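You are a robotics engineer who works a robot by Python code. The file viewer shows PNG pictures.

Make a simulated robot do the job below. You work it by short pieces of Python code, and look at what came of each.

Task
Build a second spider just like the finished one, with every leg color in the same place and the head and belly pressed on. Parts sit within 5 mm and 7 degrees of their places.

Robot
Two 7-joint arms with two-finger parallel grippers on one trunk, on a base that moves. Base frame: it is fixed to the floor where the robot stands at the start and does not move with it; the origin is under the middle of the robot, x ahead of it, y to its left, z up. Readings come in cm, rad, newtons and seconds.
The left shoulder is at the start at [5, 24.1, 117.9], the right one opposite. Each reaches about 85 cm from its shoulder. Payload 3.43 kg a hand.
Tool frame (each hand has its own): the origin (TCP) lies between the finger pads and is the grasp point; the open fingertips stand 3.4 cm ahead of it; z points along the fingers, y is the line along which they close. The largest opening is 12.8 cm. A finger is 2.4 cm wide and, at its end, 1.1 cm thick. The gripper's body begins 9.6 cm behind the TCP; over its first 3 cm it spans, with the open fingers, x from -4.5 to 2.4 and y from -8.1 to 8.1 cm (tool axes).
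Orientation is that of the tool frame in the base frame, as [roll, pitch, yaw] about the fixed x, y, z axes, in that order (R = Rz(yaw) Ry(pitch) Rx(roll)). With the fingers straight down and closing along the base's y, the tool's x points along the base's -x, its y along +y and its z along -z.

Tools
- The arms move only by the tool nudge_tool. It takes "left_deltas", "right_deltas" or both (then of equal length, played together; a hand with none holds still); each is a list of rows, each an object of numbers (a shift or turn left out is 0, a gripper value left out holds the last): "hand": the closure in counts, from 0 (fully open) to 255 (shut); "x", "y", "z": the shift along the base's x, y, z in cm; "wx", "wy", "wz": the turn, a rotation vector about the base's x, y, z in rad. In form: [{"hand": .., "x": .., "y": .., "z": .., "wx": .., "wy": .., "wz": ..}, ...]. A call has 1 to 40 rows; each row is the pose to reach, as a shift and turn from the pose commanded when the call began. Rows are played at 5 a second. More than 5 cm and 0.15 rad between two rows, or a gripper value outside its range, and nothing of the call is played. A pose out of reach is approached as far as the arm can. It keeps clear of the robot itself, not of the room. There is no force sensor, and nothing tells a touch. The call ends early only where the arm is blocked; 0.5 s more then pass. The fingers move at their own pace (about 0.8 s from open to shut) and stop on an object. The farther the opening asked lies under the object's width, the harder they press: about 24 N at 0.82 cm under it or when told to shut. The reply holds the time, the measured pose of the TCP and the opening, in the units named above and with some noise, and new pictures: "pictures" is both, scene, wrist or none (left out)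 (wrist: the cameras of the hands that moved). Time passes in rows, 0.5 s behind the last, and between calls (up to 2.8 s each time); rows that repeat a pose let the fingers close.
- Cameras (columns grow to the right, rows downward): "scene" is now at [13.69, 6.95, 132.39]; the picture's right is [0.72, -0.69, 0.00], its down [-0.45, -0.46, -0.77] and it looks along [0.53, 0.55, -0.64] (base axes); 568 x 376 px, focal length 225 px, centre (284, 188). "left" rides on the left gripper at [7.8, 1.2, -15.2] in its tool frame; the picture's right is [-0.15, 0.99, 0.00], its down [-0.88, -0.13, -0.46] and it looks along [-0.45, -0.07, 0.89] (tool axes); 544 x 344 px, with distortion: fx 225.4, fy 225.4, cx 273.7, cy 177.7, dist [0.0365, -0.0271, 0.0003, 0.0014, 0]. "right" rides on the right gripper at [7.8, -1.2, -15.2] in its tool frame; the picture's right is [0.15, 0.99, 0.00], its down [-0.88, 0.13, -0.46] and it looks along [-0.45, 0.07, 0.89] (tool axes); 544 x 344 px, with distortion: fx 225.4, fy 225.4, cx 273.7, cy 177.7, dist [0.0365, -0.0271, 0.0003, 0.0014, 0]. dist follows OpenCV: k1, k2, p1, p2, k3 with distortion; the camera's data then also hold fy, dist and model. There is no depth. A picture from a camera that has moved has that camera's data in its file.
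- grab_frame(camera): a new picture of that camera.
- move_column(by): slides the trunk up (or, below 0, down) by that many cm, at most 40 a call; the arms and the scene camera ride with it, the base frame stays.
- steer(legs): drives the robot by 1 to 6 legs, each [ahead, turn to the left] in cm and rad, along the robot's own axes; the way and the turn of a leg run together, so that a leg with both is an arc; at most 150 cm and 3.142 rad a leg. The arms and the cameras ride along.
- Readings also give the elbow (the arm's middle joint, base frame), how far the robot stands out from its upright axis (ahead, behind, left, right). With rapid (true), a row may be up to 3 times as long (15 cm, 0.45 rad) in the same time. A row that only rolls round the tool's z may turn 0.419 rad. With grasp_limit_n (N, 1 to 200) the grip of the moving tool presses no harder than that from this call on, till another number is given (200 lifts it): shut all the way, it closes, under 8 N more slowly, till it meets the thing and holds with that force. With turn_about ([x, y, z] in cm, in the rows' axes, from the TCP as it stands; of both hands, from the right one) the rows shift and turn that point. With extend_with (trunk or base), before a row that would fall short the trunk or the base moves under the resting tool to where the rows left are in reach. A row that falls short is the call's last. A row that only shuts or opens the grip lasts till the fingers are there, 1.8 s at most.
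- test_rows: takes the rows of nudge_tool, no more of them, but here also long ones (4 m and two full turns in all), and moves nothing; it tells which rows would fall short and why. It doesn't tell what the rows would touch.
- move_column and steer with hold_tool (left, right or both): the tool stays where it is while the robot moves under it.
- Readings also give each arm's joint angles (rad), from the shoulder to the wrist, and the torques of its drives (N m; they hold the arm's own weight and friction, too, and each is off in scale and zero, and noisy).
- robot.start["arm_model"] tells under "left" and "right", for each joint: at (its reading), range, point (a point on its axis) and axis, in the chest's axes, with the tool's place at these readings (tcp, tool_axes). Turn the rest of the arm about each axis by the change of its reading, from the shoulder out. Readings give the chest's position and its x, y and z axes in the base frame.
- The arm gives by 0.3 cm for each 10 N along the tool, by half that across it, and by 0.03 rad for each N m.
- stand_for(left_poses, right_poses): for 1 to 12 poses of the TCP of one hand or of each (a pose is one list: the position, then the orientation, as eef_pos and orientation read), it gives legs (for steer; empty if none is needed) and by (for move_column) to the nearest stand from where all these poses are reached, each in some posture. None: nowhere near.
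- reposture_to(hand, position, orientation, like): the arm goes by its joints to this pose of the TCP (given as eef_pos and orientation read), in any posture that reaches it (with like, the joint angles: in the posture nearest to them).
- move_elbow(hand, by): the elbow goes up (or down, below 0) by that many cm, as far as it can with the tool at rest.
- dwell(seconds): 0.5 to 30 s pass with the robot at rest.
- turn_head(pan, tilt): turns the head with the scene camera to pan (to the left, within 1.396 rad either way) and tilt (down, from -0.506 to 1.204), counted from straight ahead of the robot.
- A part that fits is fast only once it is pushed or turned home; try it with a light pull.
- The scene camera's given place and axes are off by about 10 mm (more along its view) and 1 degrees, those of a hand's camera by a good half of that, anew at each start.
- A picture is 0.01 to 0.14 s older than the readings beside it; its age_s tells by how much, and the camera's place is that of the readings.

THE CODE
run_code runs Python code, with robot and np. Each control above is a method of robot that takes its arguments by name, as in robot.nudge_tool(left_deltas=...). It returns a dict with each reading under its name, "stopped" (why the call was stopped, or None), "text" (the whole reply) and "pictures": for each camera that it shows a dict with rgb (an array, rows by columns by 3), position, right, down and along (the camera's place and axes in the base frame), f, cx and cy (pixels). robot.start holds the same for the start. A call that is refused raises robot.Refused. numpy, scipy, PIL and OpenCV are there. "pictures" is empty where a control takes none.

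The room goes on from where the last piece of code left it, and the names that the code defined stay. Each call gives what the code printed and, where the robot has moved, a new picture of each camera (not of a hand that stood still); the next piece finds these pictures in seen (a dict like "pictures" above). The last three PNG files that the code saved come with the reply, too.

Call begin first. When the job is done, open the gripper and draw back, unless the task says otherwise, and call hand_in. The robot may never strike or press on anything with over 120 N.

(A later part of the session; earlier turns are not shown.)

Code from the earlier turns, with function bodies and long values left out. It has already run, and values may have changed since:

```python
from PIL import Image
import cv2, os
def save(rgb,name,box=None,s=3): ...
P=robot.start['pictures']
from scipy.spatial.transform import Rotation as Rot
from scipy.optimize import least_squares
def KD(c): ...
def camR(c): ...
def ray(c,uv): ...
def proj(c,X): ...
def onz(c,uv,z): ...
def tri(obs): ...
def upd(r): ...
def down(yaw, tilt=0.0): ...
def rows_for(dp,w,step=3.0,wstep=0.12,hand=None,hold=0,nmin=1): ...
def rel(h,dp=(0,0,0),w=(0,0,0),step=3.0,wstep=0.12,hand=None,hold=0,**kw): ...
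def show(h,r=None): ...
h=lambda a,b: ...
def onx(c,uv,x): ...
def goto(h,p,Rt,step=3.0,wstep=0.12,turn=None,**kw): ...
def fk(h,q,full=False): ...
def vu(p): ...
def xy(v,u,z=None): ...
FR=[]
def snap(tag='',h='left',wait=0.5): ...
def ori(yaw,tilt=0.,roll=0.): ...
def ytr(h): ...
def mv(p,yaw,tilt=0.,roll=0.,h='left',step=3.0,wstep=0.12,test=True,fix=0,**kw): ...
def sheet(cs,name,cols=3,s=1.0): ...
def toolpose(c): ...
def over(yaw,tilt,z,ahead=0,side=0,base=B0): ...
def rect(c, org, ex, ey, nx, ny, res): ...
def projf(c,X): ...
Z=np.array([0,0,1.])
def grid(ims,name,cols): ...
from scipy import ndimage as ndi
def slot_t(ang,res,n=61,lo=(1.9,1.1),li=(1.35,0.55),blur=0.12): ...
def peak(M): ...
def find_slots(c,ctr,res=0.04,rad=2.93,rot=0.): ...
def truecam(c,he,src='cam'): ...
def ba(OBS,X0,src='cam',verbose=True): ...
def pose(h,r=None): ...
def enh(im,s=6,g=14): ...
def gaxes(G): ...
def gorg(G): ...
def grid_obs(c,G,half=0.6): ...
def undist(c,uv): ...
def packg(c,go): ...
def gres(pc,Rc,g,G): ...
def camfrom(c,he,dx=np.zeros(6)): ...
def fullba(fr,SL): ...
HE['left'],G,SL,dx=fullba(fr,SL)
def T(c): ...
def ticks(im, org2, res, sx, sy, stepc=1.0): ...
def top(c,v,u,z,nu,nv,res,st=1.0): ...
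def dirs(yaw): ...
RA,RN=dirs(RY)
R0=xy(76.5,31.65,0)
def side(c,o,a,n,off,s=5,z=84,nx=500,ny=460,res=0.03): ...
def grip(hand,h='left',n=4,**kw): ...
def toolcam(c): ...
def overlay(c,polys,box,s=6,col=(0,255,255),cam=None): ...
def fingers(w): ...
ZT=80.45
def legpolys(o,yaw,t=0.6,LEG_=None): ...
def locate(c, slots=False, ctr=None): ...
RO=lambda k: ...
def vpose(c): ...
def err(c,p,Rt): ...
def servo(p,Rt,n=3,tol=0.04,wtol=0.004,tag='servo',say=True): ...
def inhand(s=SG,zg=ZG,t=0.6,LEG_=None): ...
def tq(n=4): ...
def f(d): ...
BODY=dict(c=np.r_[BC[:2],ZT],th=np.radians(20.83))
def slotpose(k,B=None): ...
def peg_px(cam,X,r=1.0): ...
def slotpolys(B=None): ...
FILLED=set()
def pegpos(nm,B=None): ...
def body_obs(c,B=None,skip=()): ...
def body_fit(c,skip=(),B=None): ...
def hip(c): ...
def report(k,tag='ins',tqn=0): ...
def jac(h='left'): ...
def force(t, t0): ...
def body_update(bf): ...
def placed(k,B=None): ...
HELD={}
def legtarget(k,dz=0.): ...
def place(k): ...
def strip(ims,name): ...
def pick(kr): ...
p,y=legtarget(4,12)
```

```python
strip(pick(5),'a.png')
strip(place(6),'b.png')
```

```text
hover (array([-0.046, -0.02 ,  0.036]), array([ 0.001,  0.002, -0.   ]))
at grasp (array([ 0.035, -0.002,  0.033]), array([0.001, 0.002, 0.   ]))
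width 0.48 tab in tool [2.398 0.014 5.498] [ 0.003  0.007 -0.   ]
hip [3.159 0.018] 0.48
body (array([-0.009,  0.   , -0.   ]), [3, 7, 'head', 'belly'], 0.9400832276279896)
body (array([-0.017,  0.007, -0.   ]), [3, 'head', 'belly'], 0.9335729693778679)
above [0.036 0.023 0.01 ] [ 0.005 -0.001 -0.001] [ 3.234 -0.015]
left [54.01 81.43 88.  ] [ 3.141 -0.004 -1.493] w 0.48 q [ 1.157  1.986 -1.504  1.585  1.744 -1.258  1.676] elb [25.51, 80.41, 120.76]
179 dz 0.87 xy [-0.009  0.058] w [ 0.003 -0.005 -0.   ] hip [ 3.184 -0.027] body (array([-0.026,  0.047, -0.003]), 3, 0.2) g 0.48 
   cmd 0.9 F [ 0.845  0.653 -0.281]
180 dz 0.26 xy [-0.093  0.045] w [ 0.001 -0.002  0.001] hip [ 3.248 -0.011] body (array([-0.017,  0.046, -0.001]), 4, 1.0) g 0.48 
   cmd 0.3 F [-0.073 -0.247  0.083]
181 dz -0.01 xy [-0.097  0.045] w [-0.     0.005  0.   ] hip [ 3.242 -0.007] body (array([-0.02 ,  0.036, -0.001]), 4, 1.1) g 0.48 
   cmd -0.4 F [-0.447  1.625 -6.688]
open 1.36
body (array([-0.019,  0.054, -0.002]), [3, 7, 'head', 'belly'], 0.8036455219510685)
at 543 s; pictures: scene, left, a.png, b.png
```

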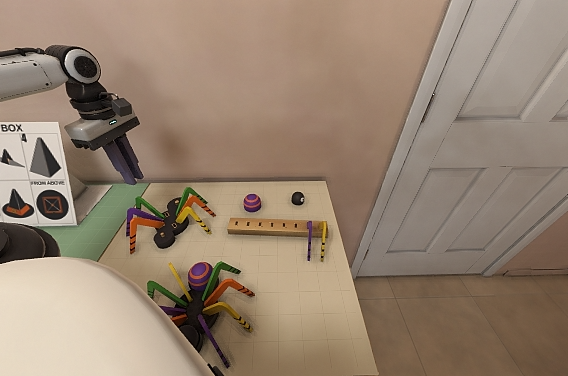

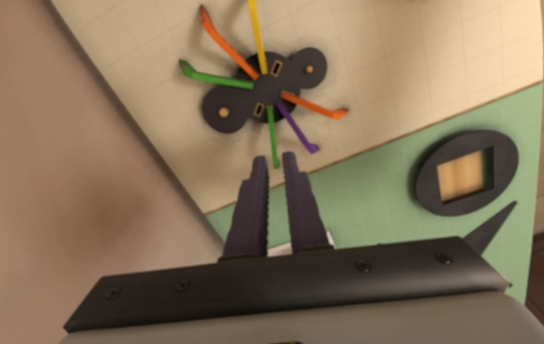

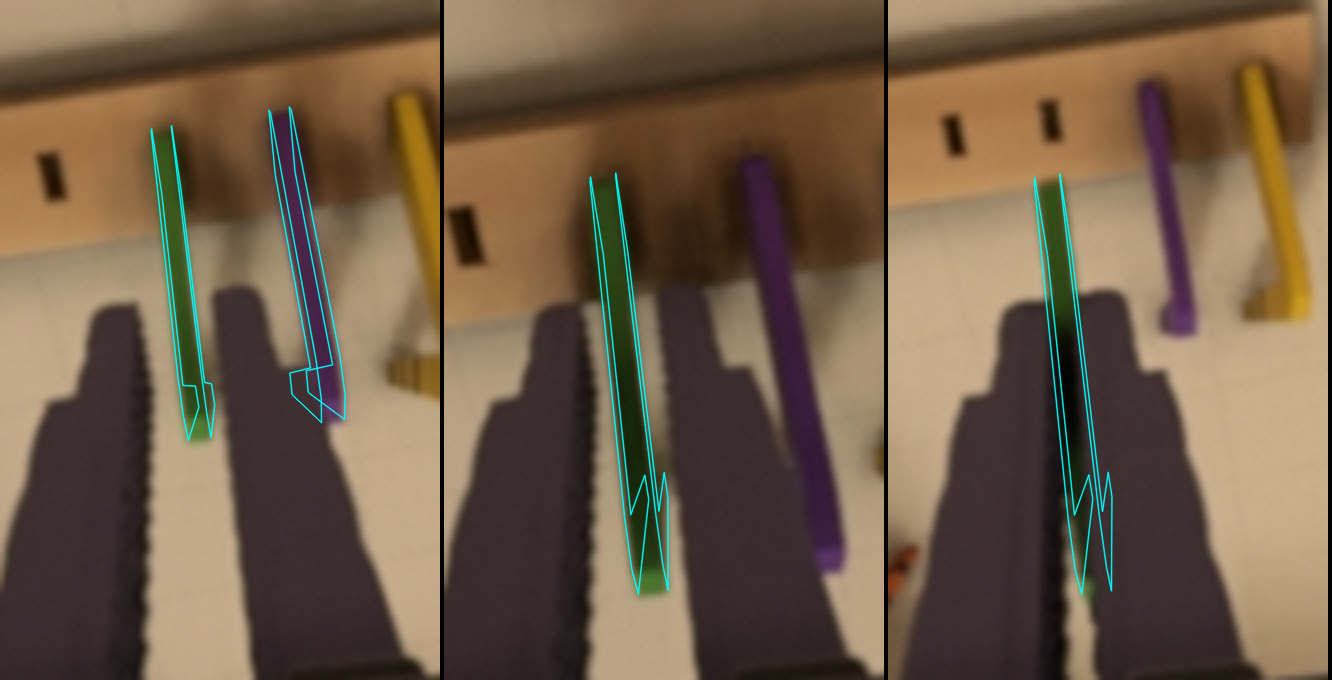

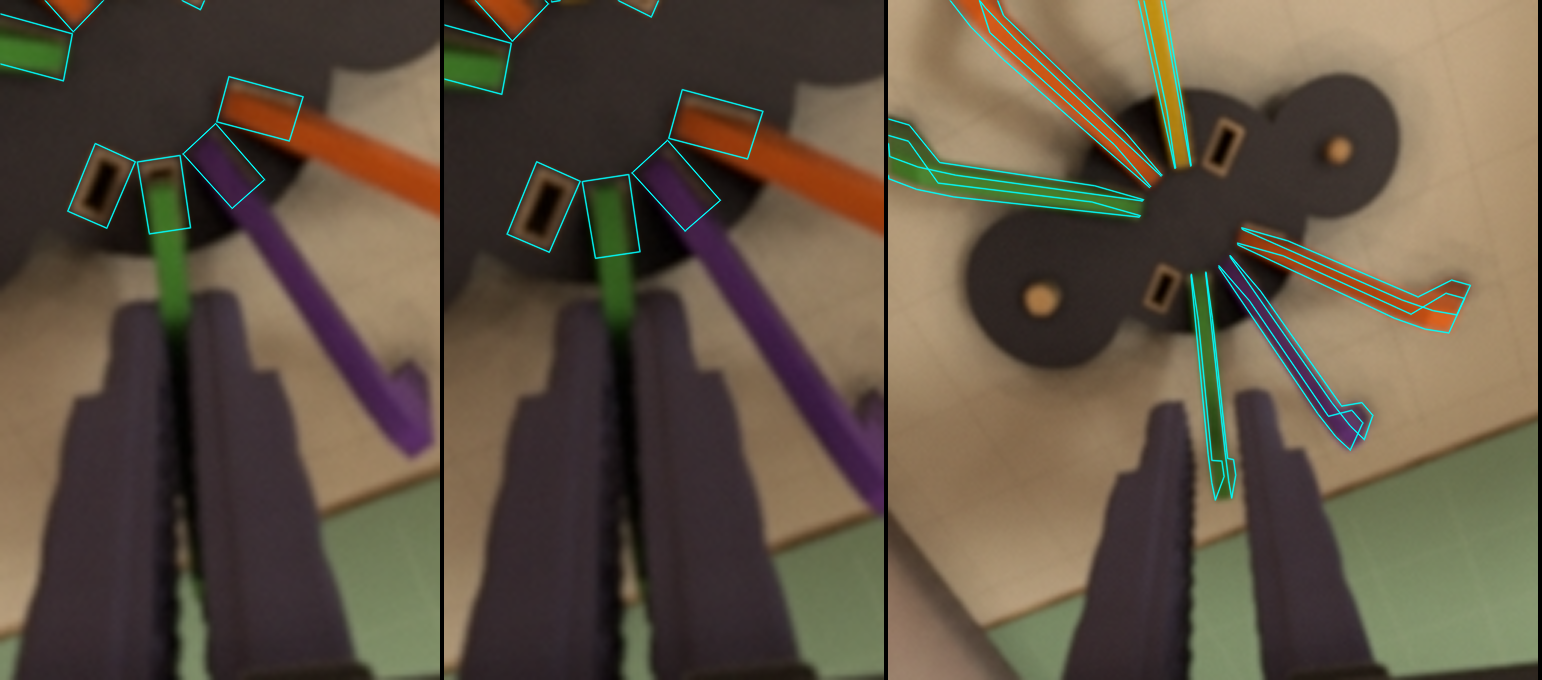

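```python
RO=lambda k: R0+RN*3.5*k+Z*ZT+RA*0.012*k
strip(pick(6),'a.png')
strip(place(3),'b.png')
```

```text
hover (array([-0.027, -0.041, -0.068]), array([0.001, 0.001, 0.   ]))
at grasp (array([ 0.043,  0.   , -0.027]), array([0.001, 0.   , 0.   ]))
width 0.52 tab in tool [2.462 0.01  5.565] [ 0.001  0.    -0.   ]
hip [3.258 0.016] 0.52
body (array([ 0.017, -0.017,  0.005]), [7, 'head', 'belly'], 1.0353286814985079)
body (array([ 0.003, -0.018, -0.   ]), [7, 'head', 'belly'], 1.5009517191501232)
above [ 0.093  0.018 -0.018] [ 0.005 -0.004 -0.003] [3.283 0.004]
left [51.93 71.43 87.99] [-3.139  0.004  1.074] w 0.52 q [ 1.241  2.004 -1.534  1.943  1.611 -1.278 -1.684] elb [24.71, 80.64, 120.44]
203 dz 1.43 xy [0.124 0.132] w [-0.003 -0.003  0.005] hip [ 3.31  -0.015] body (array([-0.003, -0.   ,  0.002]), 3, 1.0) g 0.52 
   cmd 0.9 F [ 0.22  -0.359 -4.519]
RESISTANCE
at 592 s; pictures: scene, left, a.png, b.png
```

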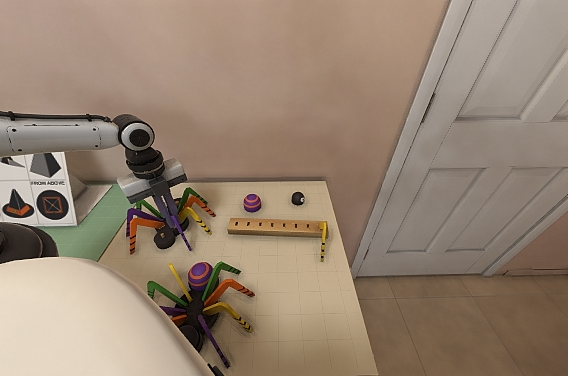

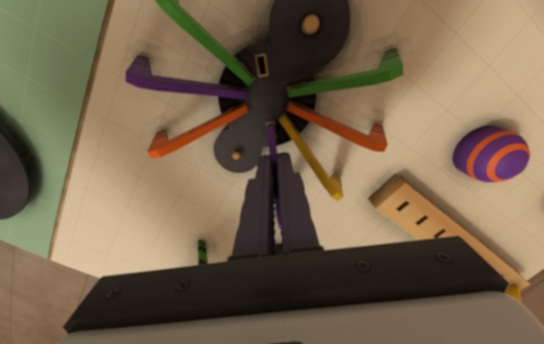

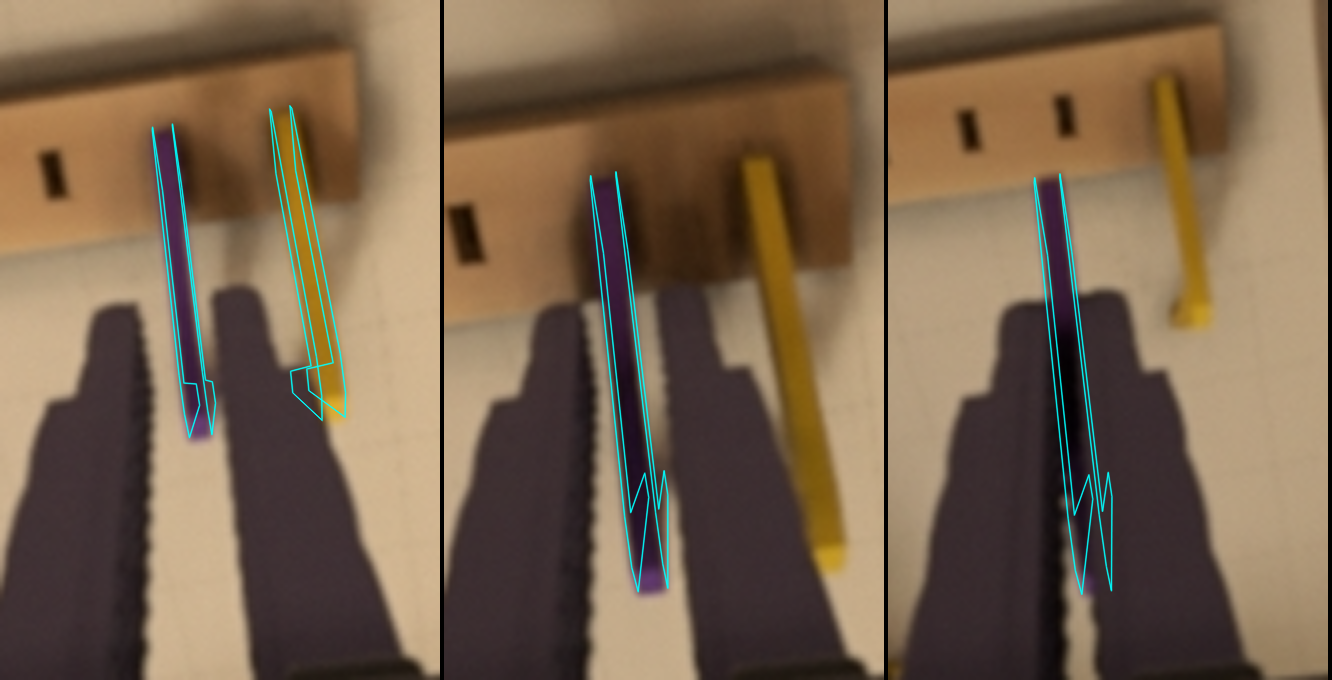

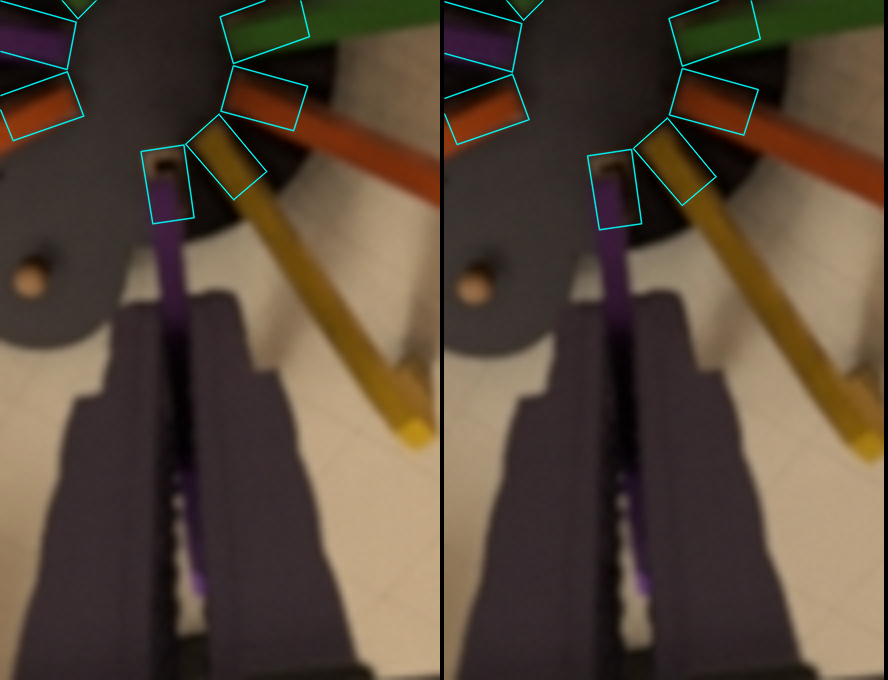

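```python
rel('left',(0,0,0.9),step=0.3,hold=1)
HELD['o'][0]=2.36
def finish(k):
    p,y=legtarget(k,1.75)
    c=servo(p,ori(y),8,tol=0.05,wtol=0.008,say=True);dp,w=err(c,p,ori(y));print('above',dp,w,hip(c))
    ims=[overlay(c,slotpolys(),(230,80,340,250),4)]
    assert np.linalg.norm(dp[:2])<0.07
    t0=tq(4);cmd=1.75-dp[2]
    for goal in (1.05,0.3,-0.4):
        rel('left',(0,0,goal-cmd),step=0.2,hold=1);cmd=goal
        c=report(k);F=force(tq(4),t0);print('   cmd',cmd,'F',F)
        if goal>0 and (abs(F[2])>4 or -err(c,legtarget(k)[0],ori(y))[0][2]-goal>0.25):
            print('RESISTANCE');return ims+[overlay(c,slotpolys(),(230,80,340,250),4)]
    dz=-err(c,legtarget(k)[0],ori(y))[0][2]
    ims.append(overlay(c,slotpolys(),(230,80,340,250),4))
    if dz>0.1: print('NOT HOME');return ims
    rel('left',(0,0,0.33),step=0.17,hold=1)
    print('open',grip(228,n=5))
    rel('left',(0,0,7),step=1.0);FILLED.add(k)
    c=snap('after');locate(c);bf=body_fit(c);print('body',bf)
    if bf is not None and bf[2]<3: body_update(bf)
    ims.append(overlay(c,sum([placed(j) for j in FILLED if not isinstance(j,str)],[]),(165,20,385,250),680/230))
    rel('left',(0,0,5),step=2.5)
    return ims
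strip(finish(3),'b.png')
```

```text
err(tool axes) [0.15  0.226 0.177] [-0.006  0.001  0.002] n 116
  err(tool axes) [-0.016 -0.119  0.004] [ 0.003 -0.002 -0.004] n 111
  err(tool axes) [-0.049  0.018  0.002] [-0.     0.002  0.002] n 112
  err(tool axes) [-0.052  0.033 -0.106] [0.    0.002 0.002] n 113
  err(tool axes) [ 0.015 -0.048 -0.003] [0.    0.003 0.002] n 115
  err(tool axes) [-0.004  0.069  0.037] [-0.001 -0.005 -0.004] n 113
  err(tool axes) [0.004 0.066 0.039] [-0.001 -0.005 -0.004] n 114
  err(tool axes) [ 0.025 -0.158 -0.065] [0.    0.007 0.005] n 111
  err(tool axes) [ 0.031 -0.053  0.041] [-0.001 -0.005 -0.004] n 107
above [-0.032  0.052 -0.041] [-0.005  0.002  0.004] [3.278 0.044]
213 dz 1.01 xy [0.141 0.013] w [-0.002 -0.003 -0.004] hip [3.269 0.001] body (array([-0.079, -0.075, -0.   ]), 3, 1.2) g 0.52 
   cmd 1.05 F [0.824 0.661 1.292]
214 dz 0.18 xy [0.085 0.055] w [-0.    -0.005 -0.004] hip [ 3.37  -0.034] body (array([-0.011, -0.023,  0.002]), 3, 2.5) g 0.52 
   cmd 0.3 F [-0.536  0.15   0.503]
215 dz -0.04 xy [-0.002  0.068] w [ 0.003  0.005 -0.003] hip [ 3.328 -0.059] body (array([-0.019, -0.018, -0.   ]), 3, 1.2) g 0.52 
   cmd -0.4 F [-0.821  0.32  -9.53 ]
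open 1.31
body (array([-0.021, -0.009,  0.001]), [7, 'head', 'belly'], 0.8478499495903218)
at 620 s; pictures: scene, left, b.png
```

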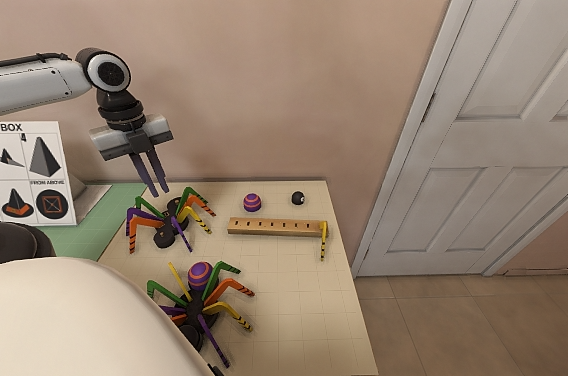

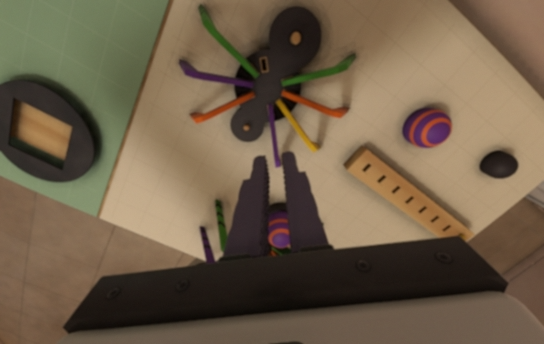

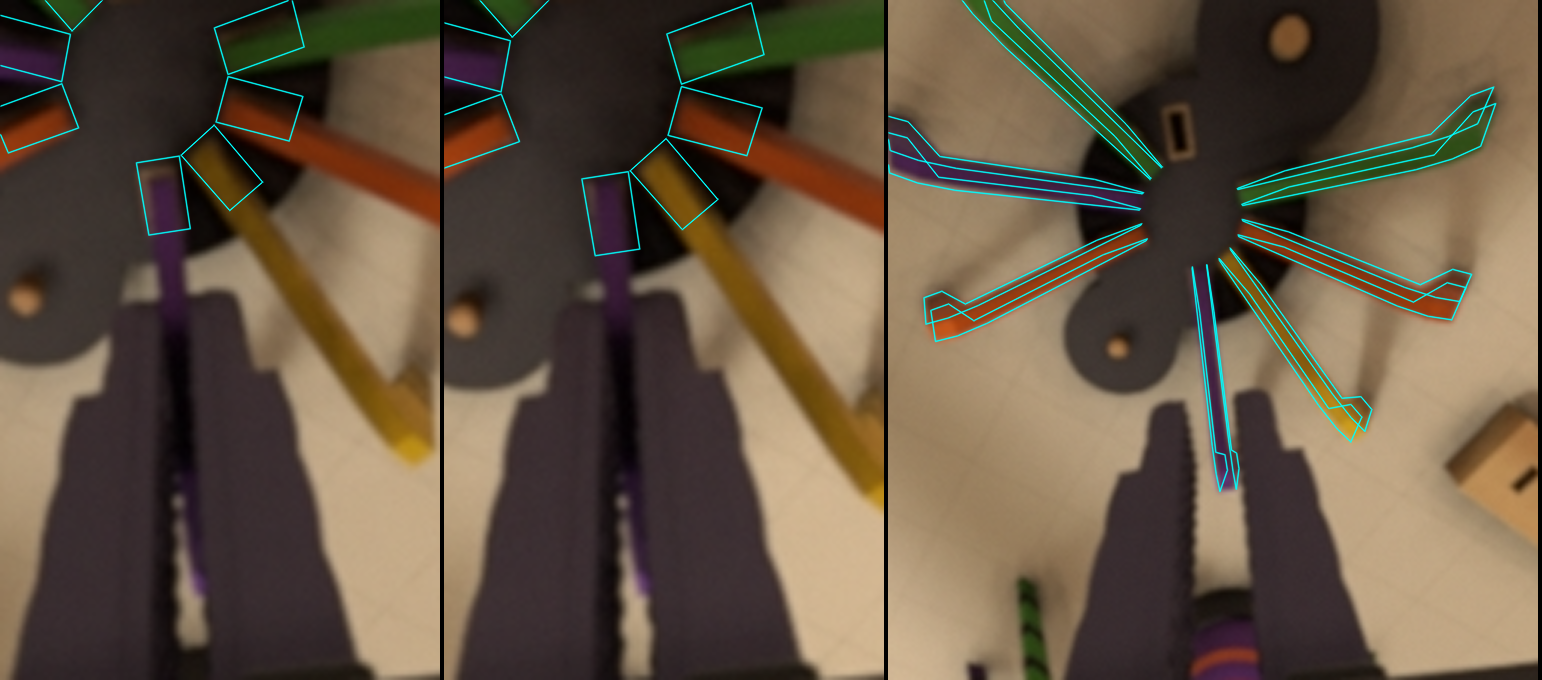

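```python
RO=lambda k: R0+RN*3.5*k+Z*ZT+RA*0.025*k
def servo(p,Rt,n=3,tol=0.04,wtol=0.004,tag='servo',say=True,pt=None):
    pt=np.zeros(3) if pt is None else np.array(pt)
    for k in range(n+1):
        c=snap(tag);locate(c);dp,w=err(c,p,Rt)
        if np.linalg.norm(w)<max(wtol,0.010): 
            dp=dp+np.cross(w,Rt.apply(pt));w=w*0
        if say: print('  err(tool axes)',dp@Rt.as_matrix(),err(c,p,Rt)[1]@Rt.as_matrix(),'n',0 if c['g'] is None else len(c['g']['k']))
        if k==n or (np.linalg.norm(dp*[1,1,0.6])<tol and not w.any()): break
        rel('left',dp*(1 if k==0 else 0.75),w*0.8,hold=1)
    return c
strip(pick(7),'a.png')
k=7
p,y=legtarget(k,12);assert mv(p,y)
p,y=legtarget(k,9.5);assert mv(p,y,step=2)
c=servo(p,ori(y),1,tol=0.1,say=False);print(body_fit(c,(k,)))
rel('left',(0,0,-7.3),step=1.0)
c=snap();locate(c);bf=body_fit(c,(k,));print('body',bf)
Image.fromarray(overlay(c,slotpolys(),(200,50,370,250),4)).save('b.png')
```

```text
hover (array([-0.051,  0.047, -0.034]), array([ 0.006,  0.002, -0.001]))
at grasp (array([-0.008,  0.016,  0.04 ]), array([ 0.006,  0.001, -0.001]))
width 0.51 tab in tool [ 2.416 -0.039  5.505] [0.006 0.001 0.   ]
hip [3.37  0.026] 0.51
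(array([-0.02 ,  0.027, -0.001]), ['head', 'belly'], 0.045166126832422535)
body (array([-0.004,  0.019,  0.   ]), ['head', 'belly'], 0.7016963759099326)
at 653 s; pictures: scene, left, a.png, b.png
```

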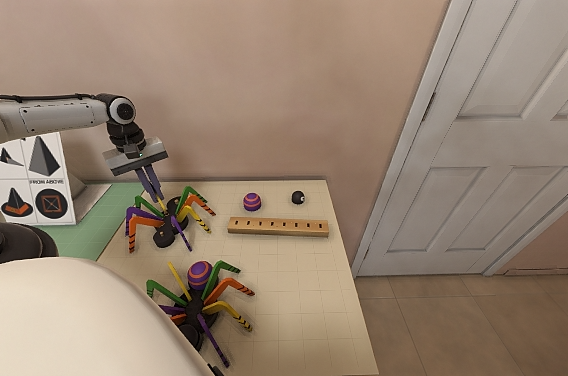

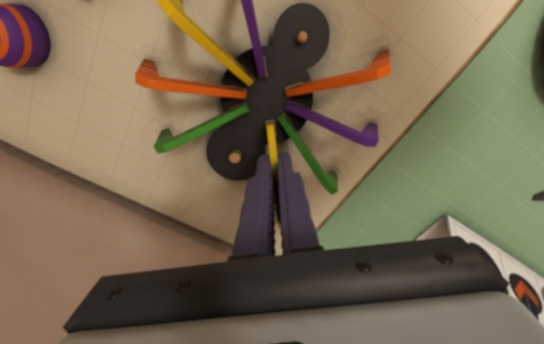

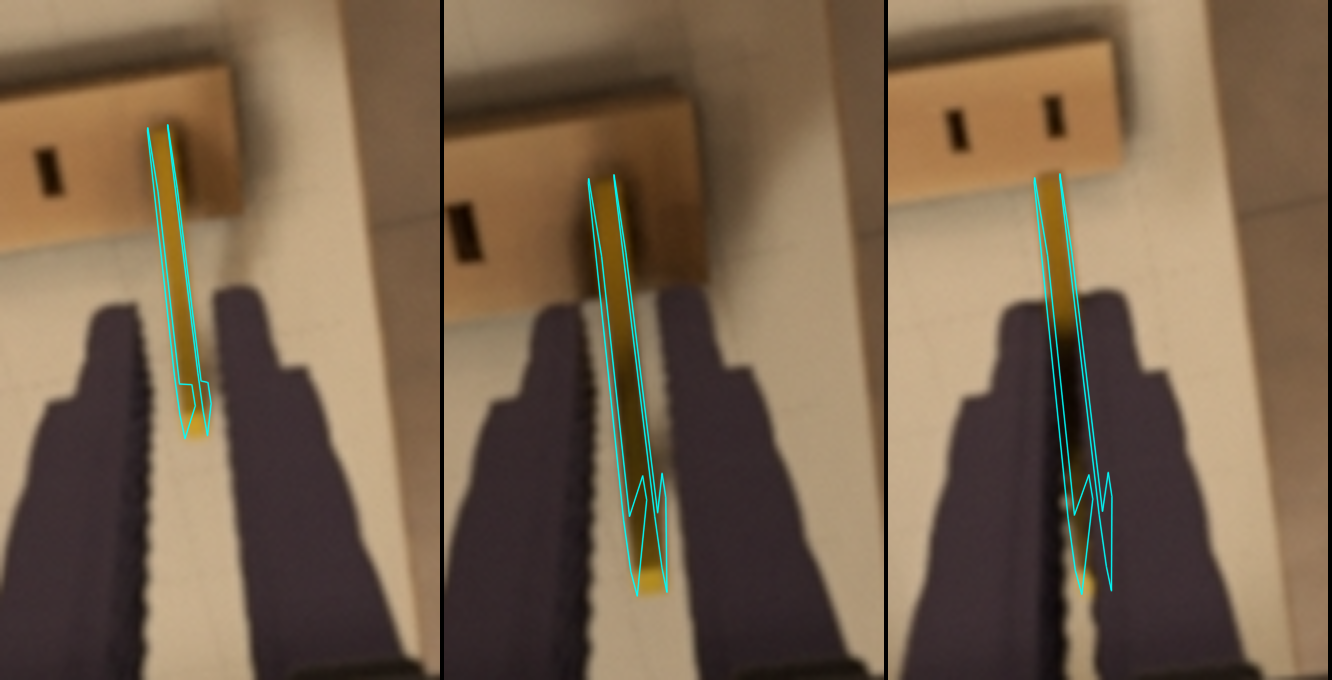

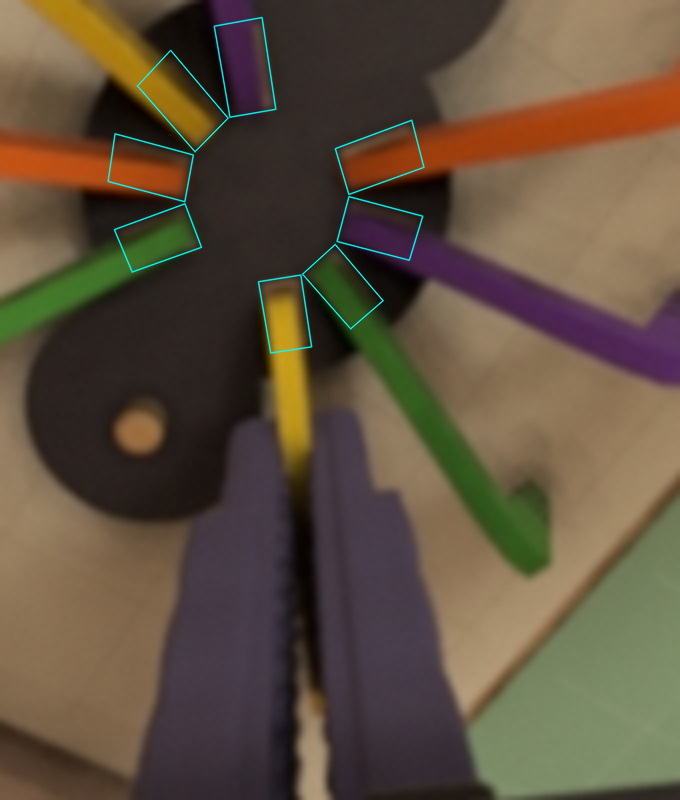

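```python
HELD['o'][0]=2.39
BODY['c']=BODY['c']+[0,0.01,0]
strip(finish(7),'b.png')
```

```text
err(tool axes) [-0.047 -0.045  0.421] [-0.005 -0.005 -0.005] n 63
  err(tool axes) [0.054 0.007 0.042] [-0.005 -0.006 -0.005] n 59
  err(tool axes) [0.052 0.013 0.05 ] [-0.006 -0.005 -0.005] n 62
  err(tool axes) [-0.052 -0.014  0.011] [-0.005 -0.005 -0.005] n 63
  err(tool axes) [0.024 0.058 0.005] [-0.005 -0.005 -0.005] n 62
  err(tool axes) [ 0.051 -0.045 -0.061] [-0.005 -0.005 -0.005] n 62
  err(tool axes) [-0.024  0.031 -0.061] [-0.006 -0.005 -0.006] n 61
  err(tool axes) [ 0.047 -0.052 -0.069] [-0.006 -0.005 -0.005] n 61
  err(tool axes) [-0.039  0.057 -0.012] [-0.005 -0.005 -0.005] n 62
above [-0.032  0.062  0.012] [0.007 0.002 0.005] [ 3.494 -0.008]
239 dz 1.09 xy [-0.103  0.052] w [-0.004 -0.002 -0.005] hip [ 3.485 -0.01 ] body (array([-0.046, -0.101,  0.   ]), 2, 0.8) g 0.51 
   cmd 1.05 F [-0.05  -1.239 -0.079]
240 dz 0.37 xy [-0.109  0.077] w [-0.005 -0.004 -0.005] hip [ 3.457 -0.014] body (array([-0.022, -0.194, -0.007]), 2, 1.6) g 0.51 
   cmd 0.3 F [ 2.538 -0.501 -3.193]
241 dz -0.02 xy [-0.128  0.104] w [-0.007  0.001 -0.006] hip [3.488 0.007] body (array([-0.042, -0.201, -0.007]), 2, 1.3) g 0.51 
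   cmd -0.4 F [  3.064   1.042 -10.246]
open 1.36
body (array([-0.037, -0.199, -0.007]), ['head', 'belly'], 0.7967103487764859)
at 681 s; pictures: scene, left, b.png
```

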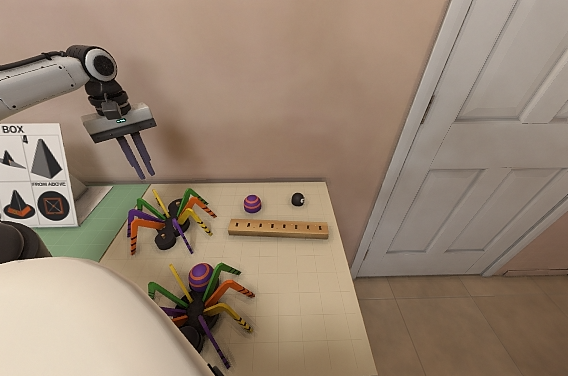

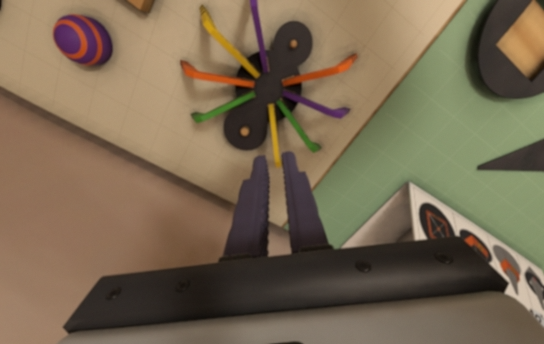

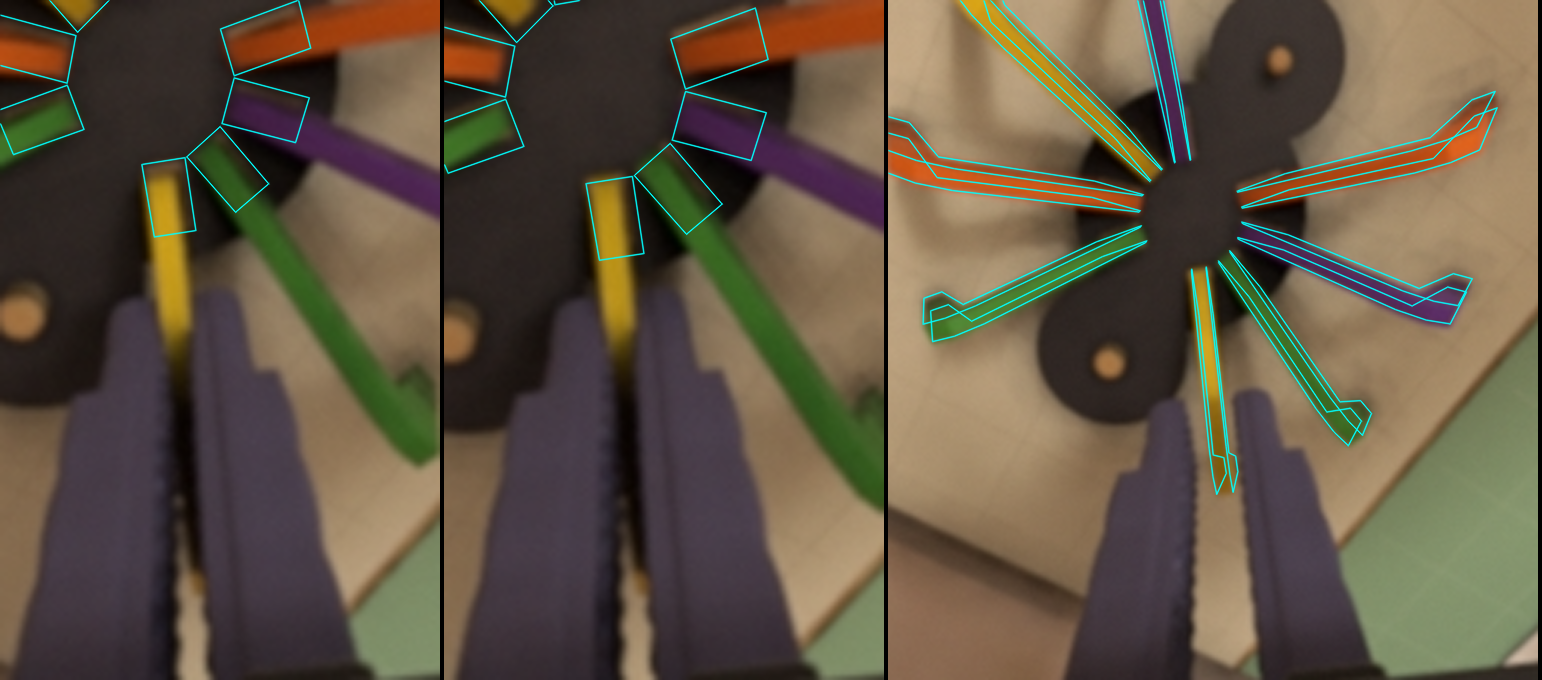

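```python
grip(0)
cs=[]
mv(xy(78,40,100),0.36)
for (v,u,z,yaw,tilt) in [(84,27,94,0.36,0),(78,22,90,0.36,0.6),(80,12,90,0.7,0.6),(85,13,92,0.36,0),(82,10,92,1.4,0.3),(80,20,92,-0.6,0.5),(84,20,94,-2.78,0)]:
    if mv(xy(v,u,z),yaw,tilt):
        c=snap('balls');locate(c);cs.append(c);show('left')
sheet(cs,'a.png')
```

```text
left [68.66 55.51 94.07] [-3.139 -0.001 -2.778] w 12.79 q [ 1.307  1.286 -1.211  1.489  1.491 -1.669  1.   ] elb [43.24, 71.68, 114.71]
left [64.67 48.3  89.96] [ 3.141  0.595 -2.785] w 12.79 q [ 1.129  1.293 -1.347  2.159  0.766 -1.545  1.712] elb [42.77, 72.2, 113.02]
left [70.28 40.45 90.15] [ 3.138  0.607 -2.442] w 12.79 q [ 1.25   0.834 -1.363  1.698  0.792 -1.803  1.927] elb [49.89, 59.99, 109.95]
left [74.79 42.67 91.89] [-3.141 -0.002 -2.779] w 12.79 q [ 1.33   0.834 -1.168  1.11   1.328 -1.696  1.044] elb [50.54, 59.75, 112.13]
left [72.79 38.79 91.95] [-3.138  0.297 -1.741] w 12.79 q [ 1.37   0.658 -1.267  1.157  1.126 -1.864  2.269] elb [51.86, 54.48, 111.89]
left [67.42 47.6  91.99] [3.135 0.501 2.537] w 12.79 q [ 1.162  1.52  -1.292  1.972  1.321 -0.986  0.367] elb [38.0, 75.91, 116.42]
left [71.16 48.91 93.86] [-3.137  0.001  0.362] w 12.79 q [ 1.398  1.093 -1.306  1.372  1.47  -1.669 -2.061] elb [47.25, 66.77, 115.16]
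at 705 s; pictures: scene, left, a.png
```

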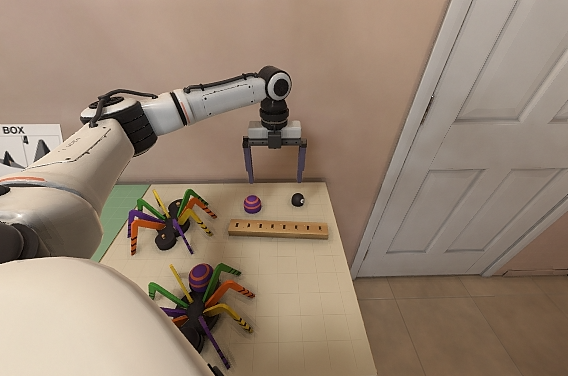

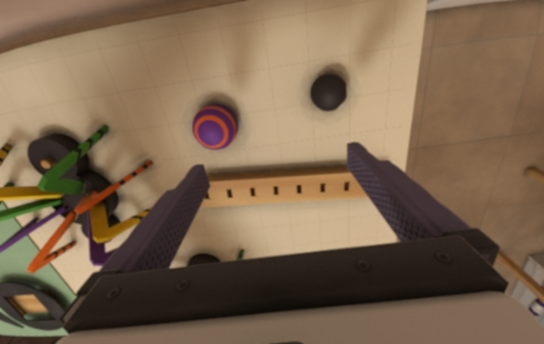

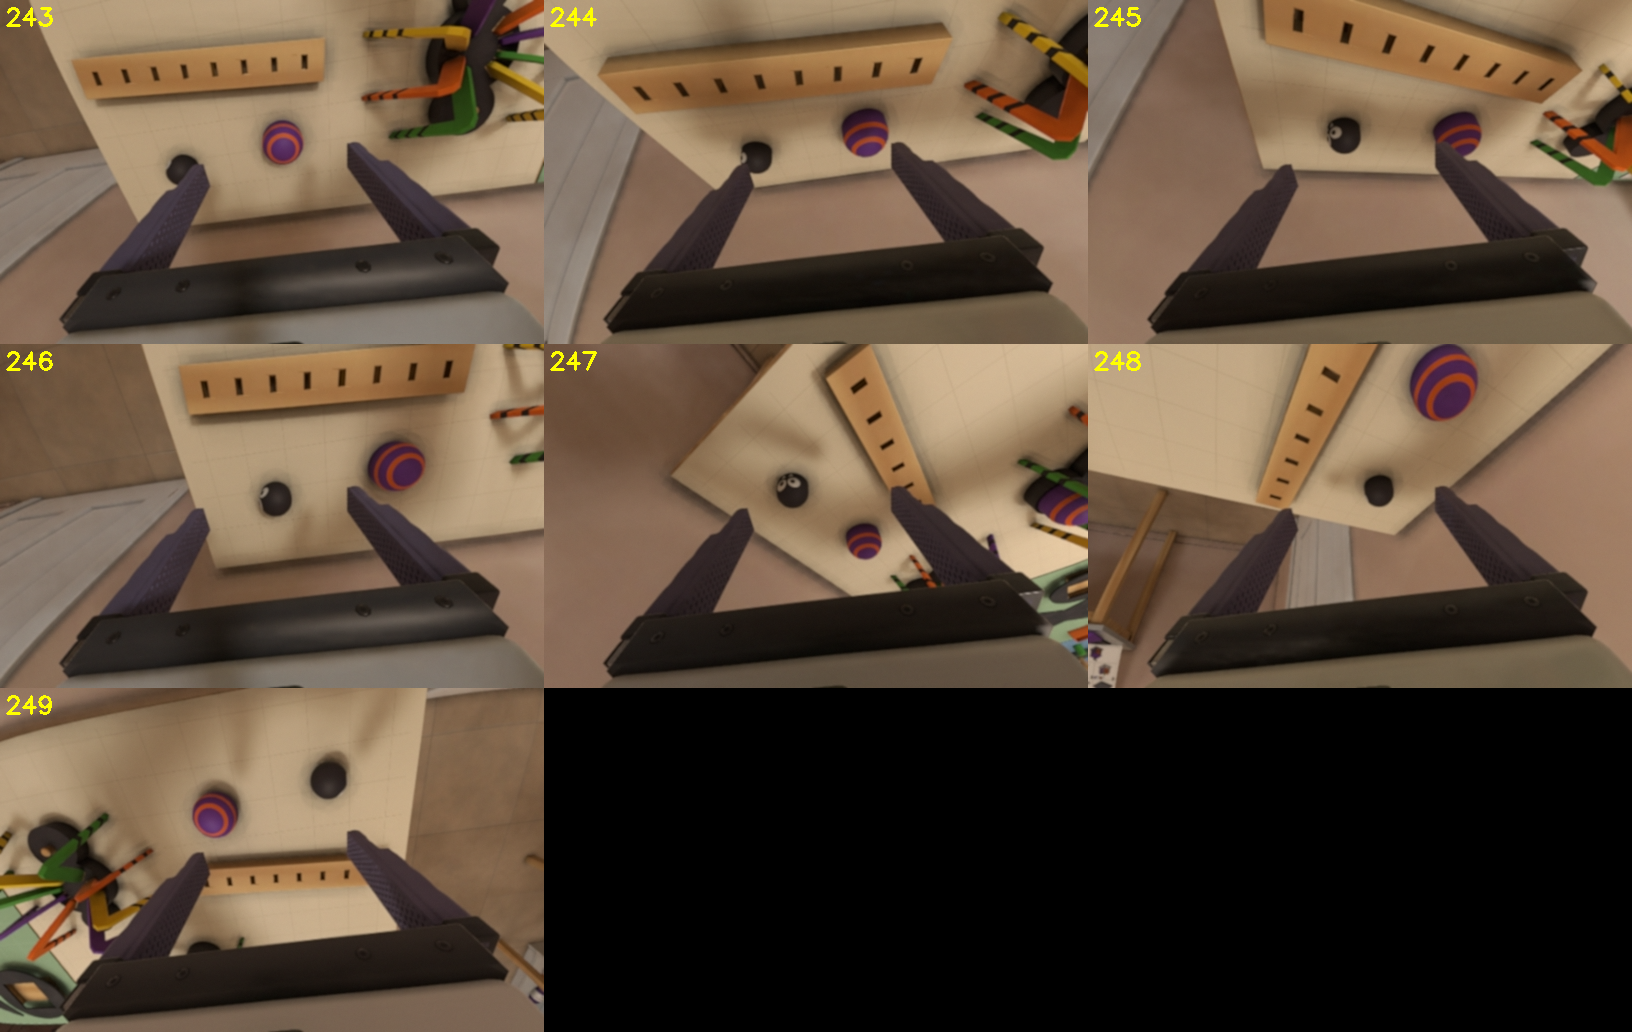

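```python
def crop(c,X,R=30,s=6):
    uv=projf(T(c),X)[0];x,y=int(round(uv[0])),int(round(uv[1]))
    im=np.pad(c['rgb'],((R,R),(R,R),(0,0)))[y:y+2*R,x:x+2*R]
    return cv2.resize(im,None,fx=s,fy=s,interpolation=cv2.INTER_CUBIC),(x-R,y-R)
def sil_pts(c,X,r,n=48):
    cam=T(c);uv=projf(cam,X)[0];d=(np.array(X)-cam['position'])@cam['along'];R=r*225/d
    B=c['rgb'].astype(np.float32)[...,1];out=[]
    for a in np.arange(n)*2*np.pi/n:
        t=np.arange(0.55*R,1.7*R,0.25);p=uv+t[:,None]*[np.cos(a),np.sin(a)]
        if p[:,0].min()<1 or p[:,0].max()>542 or p[:,1].min()<1 or p[:,1].max()>342: continue
        v=ndi.map_coordinates(B,[p[:,1],p[:,0]],order=3,prefilter=True) if False else cv2.remap(B,p[None,:,0].astype(np.float32),p[None,:,1].astype(np.float32),cv2.INTER_CUBIC)[0]
        if v[-1]<95: continue
        lin=(v/255)**2.2
        g=ndi.gaussian_filter1d(lin,2,order=1);j=np.argmax(g)
        if 3<j<len(t)-4: out.append(p[j])
    return np.array(out)
def shape_pts(x,kind):
    # dome: radius R at height h, ellipsoid cap of height a above, base radius rb
    cx,cy,R,h,a,rb=x;th=np.linspace(0,np.pi/2,14);zz=np.linspace(0,1,6)[:-1]
    prof=np.r_[np.c_[R-(R-rb)*(1-zz)**2,h*zz],np.c_[R*np.cos(th),h+a*np.sin(th)]]
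    ph=np.arange(72)*2*np.pi/72
    return np.stack([cx+prof[:,:1]*np.cos(ph),cy+prof[:,:1]*np.sin(ph),G['z']+prof[:,1:]+0*ph],-1).reshape(-1,3)
from scipy.spatial import ConvexHull
def hullres(cam,P3,pts):
    H=ConvexHull(projf(cam,P3));return (pts@H.equations[:,:2].T+H.equations[:,2]).max(1)
FIT={}
for nm,X,r,frs,x0 in (('belly',xy(85.6,27.3,80.2),2.4,[11,12,17,21,24,243,244,246,247,249],[2.3,1.8,2.6,2.0]),('head',xy(87.3,12.6,79.7),1.75,[11,12,17,21,23,26,245,246,247,248,249],[1.7,1.4,1.8,1.4])):
    for it in range(2):
        S_={i:sil_pts(FR[i],X,r) for i in frs};S_={i:p for i,p in S_.items() if len(p)>10};cams={i:T(i) for i in S_}
        s=least_squares(lambda x:np.concatenate([hullres(cams[i],shape_pts(x,nm),S_[i]) for i in S_]),np.r_[X[:2],x0],loss='cauchy',f_scale=0.4,diff_step=1e-4)
        X=np.r_[s.x[:2],G['z']+(s.x[3]+s.x[4])/2];x0=s.x[2:]
    print(nm,s.x,vu(s.x),np.median(abs(s.fun)));FIT[nm]=s.x
    ims=[]
    for i in S_:
        im,o=crop(FR[i],X,32,5);uv=projf(cams[i],shape_pts(s.x,nm));H=uv[ConvexHull(uv).vertices]
        cv2.polylines(im,[np.round(((H-o+.5)*5-.5)*16).astype(np.int32)],True,(0,255,255),1,cv2.LINE_AA,4);cv2.putText(im,str(i),(5,20),0,0.6,(255,255,0),1);ims.append(im)
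    grid(ims,nm+'.png',5 if nm=='belly' else 6)
```

```text
belly [69.965 56.795  2.884  1.819  2.738  2.923] [85.741 27.737] 0.1546664967352882
head [77.35  43.299  2.187  1.46   2.114  2.212] [87.761 12.485] 0.12561686226025515
at 705 s; pictures: belly.png, head.png
```

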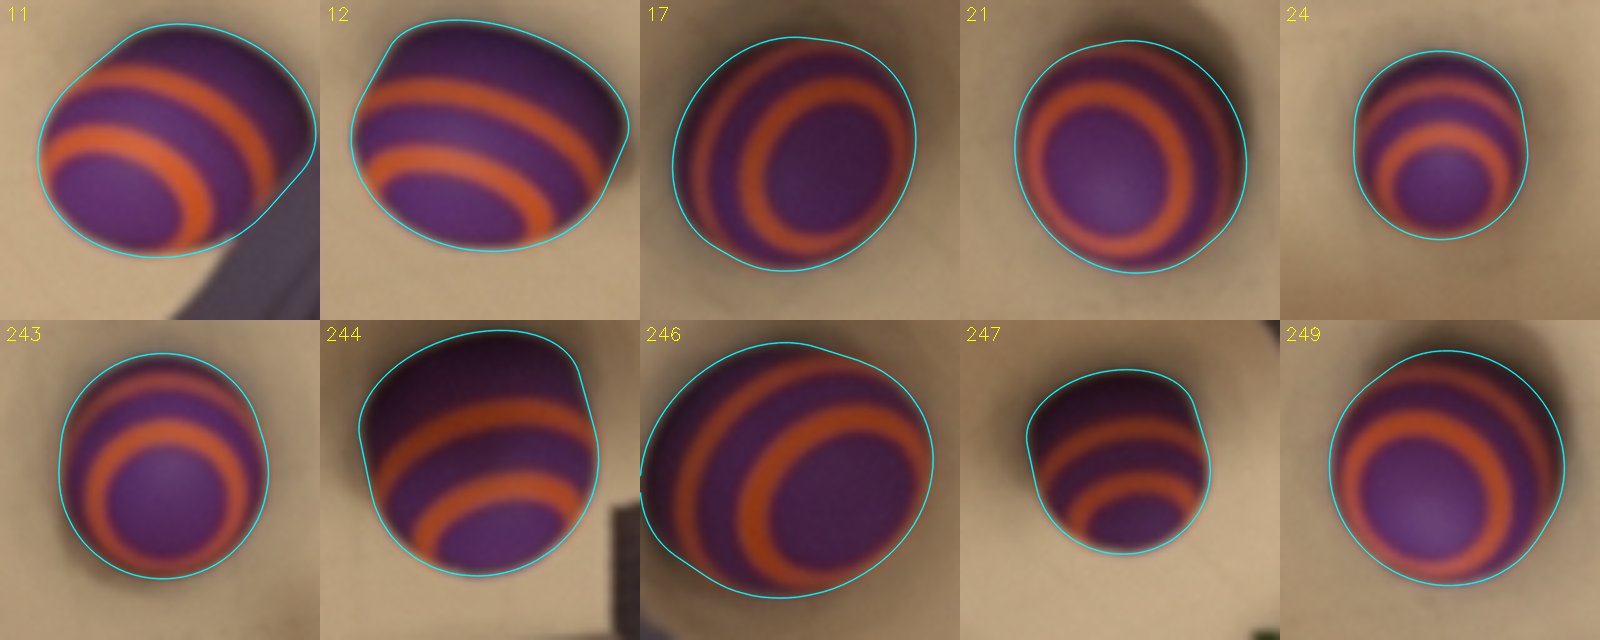

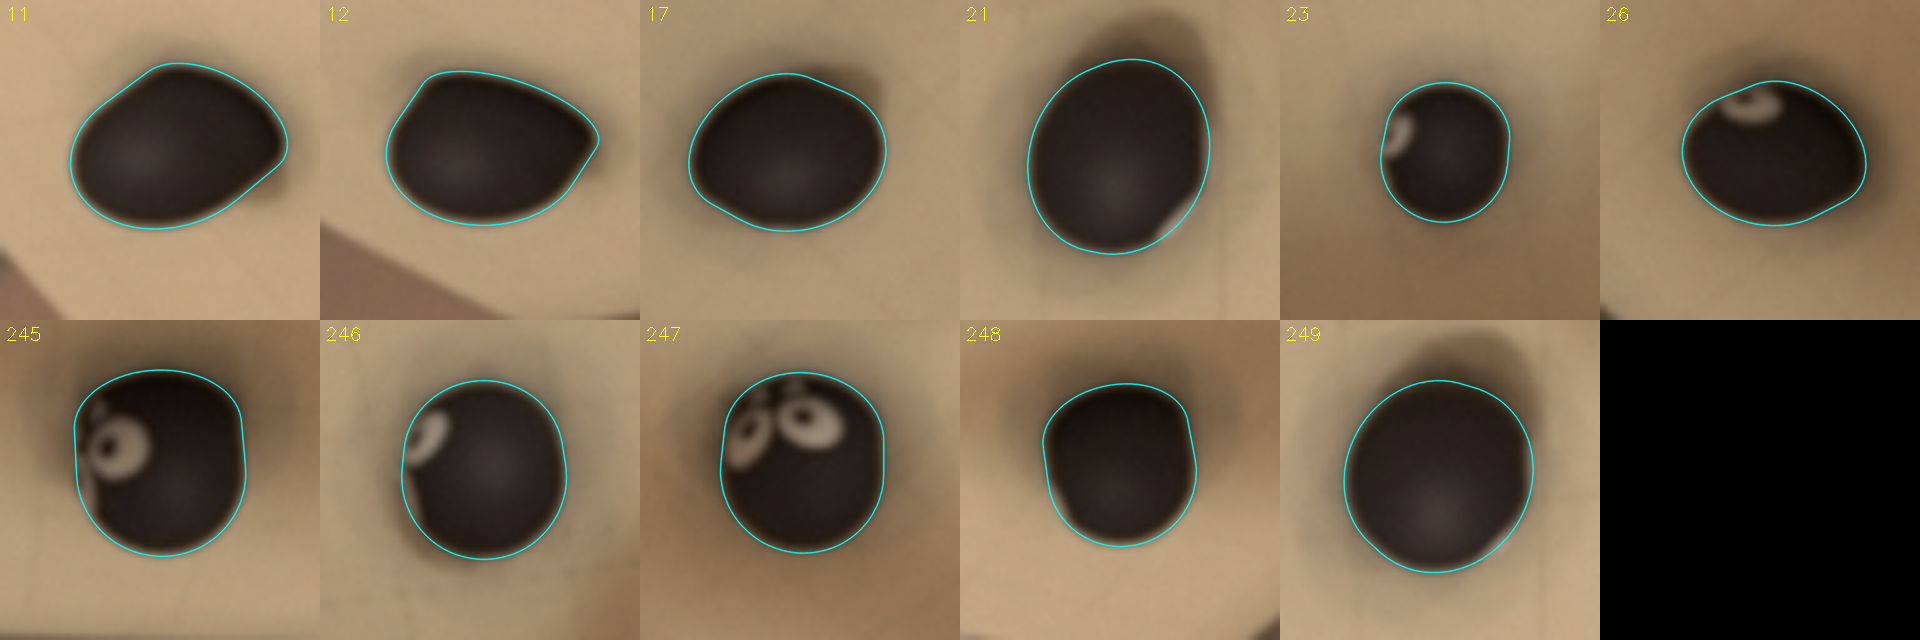

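```python
def unwrap(c,ctr,R=2.13,h=1.46,a=2.08,az0=0,span=180):
    cam=T(c);az=np.radians(az0+np.arange(-span/2,span/2,0.25));t=np.arange(4.2,0,-0.012)
    th=np.clip(t-h,0,None)/R;rr=R*np.cos(th);zz=np.minimum(t,h)+a*np.sin(th)
    X=np.stack([ctr[0]+rr[:,None]*np.cos(az),ctr[1]+rr[:,None]*np.sin(az),ctr[2]+zz[:,None]+0*az],-1)
    N=np.stack([np.cos(th)[:,None]*np.cos(az),np.cos(th)[:,None]*np.sin(az),np.sin(th)[:,None]+0*az],-1)
    uv=projf(cam,X.reshape(-1,3)).reshape(X.shape[:2]+(2,)).astype(np.float32)
    im=cv2.remap(cam['rgb'],uv[...,0],uv[...,1],cv2.INTER_CUBIC)
    im[((cam['position']-X)*N).sum(-1)<0]=(0,0,90)
    for d in range(int(np.ceil((az0-span/2)/10))*10,int(az0+span/2),10):
        x=int((d-az0+span/2)/0.25);cv2.line(im,(x,0),(x,10),(0,255,255),1);cv2.putText(im,str(d),(x-14,22),0,0.35,(0,255,255),1)
    return im
HC=np.r_[FIT['head'][:2],G['z']]
grid([unwrap(i,HC,az0=-100) for i in (245,246,247,26)],'a.png',2)
c=dict(P['left']);c['h']='left';c['p']=np.array(robot.start['left_eef_pos']);c['R']=Rot.from_euler('xyz',robot.start['left_orientation']).as_matrix();locate(c);CS=c;print(c['dx'],len(c['g']['k']))
grid([top(i,52,36.5,80.45,600,600,0.05) for i in (CS,25,28)],'b.png',3)
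```

```text
[-0.    -0.001 -0.001  0.042  0.051 -0.008] 93
at 705 s; pictures: a.png, b.png
```

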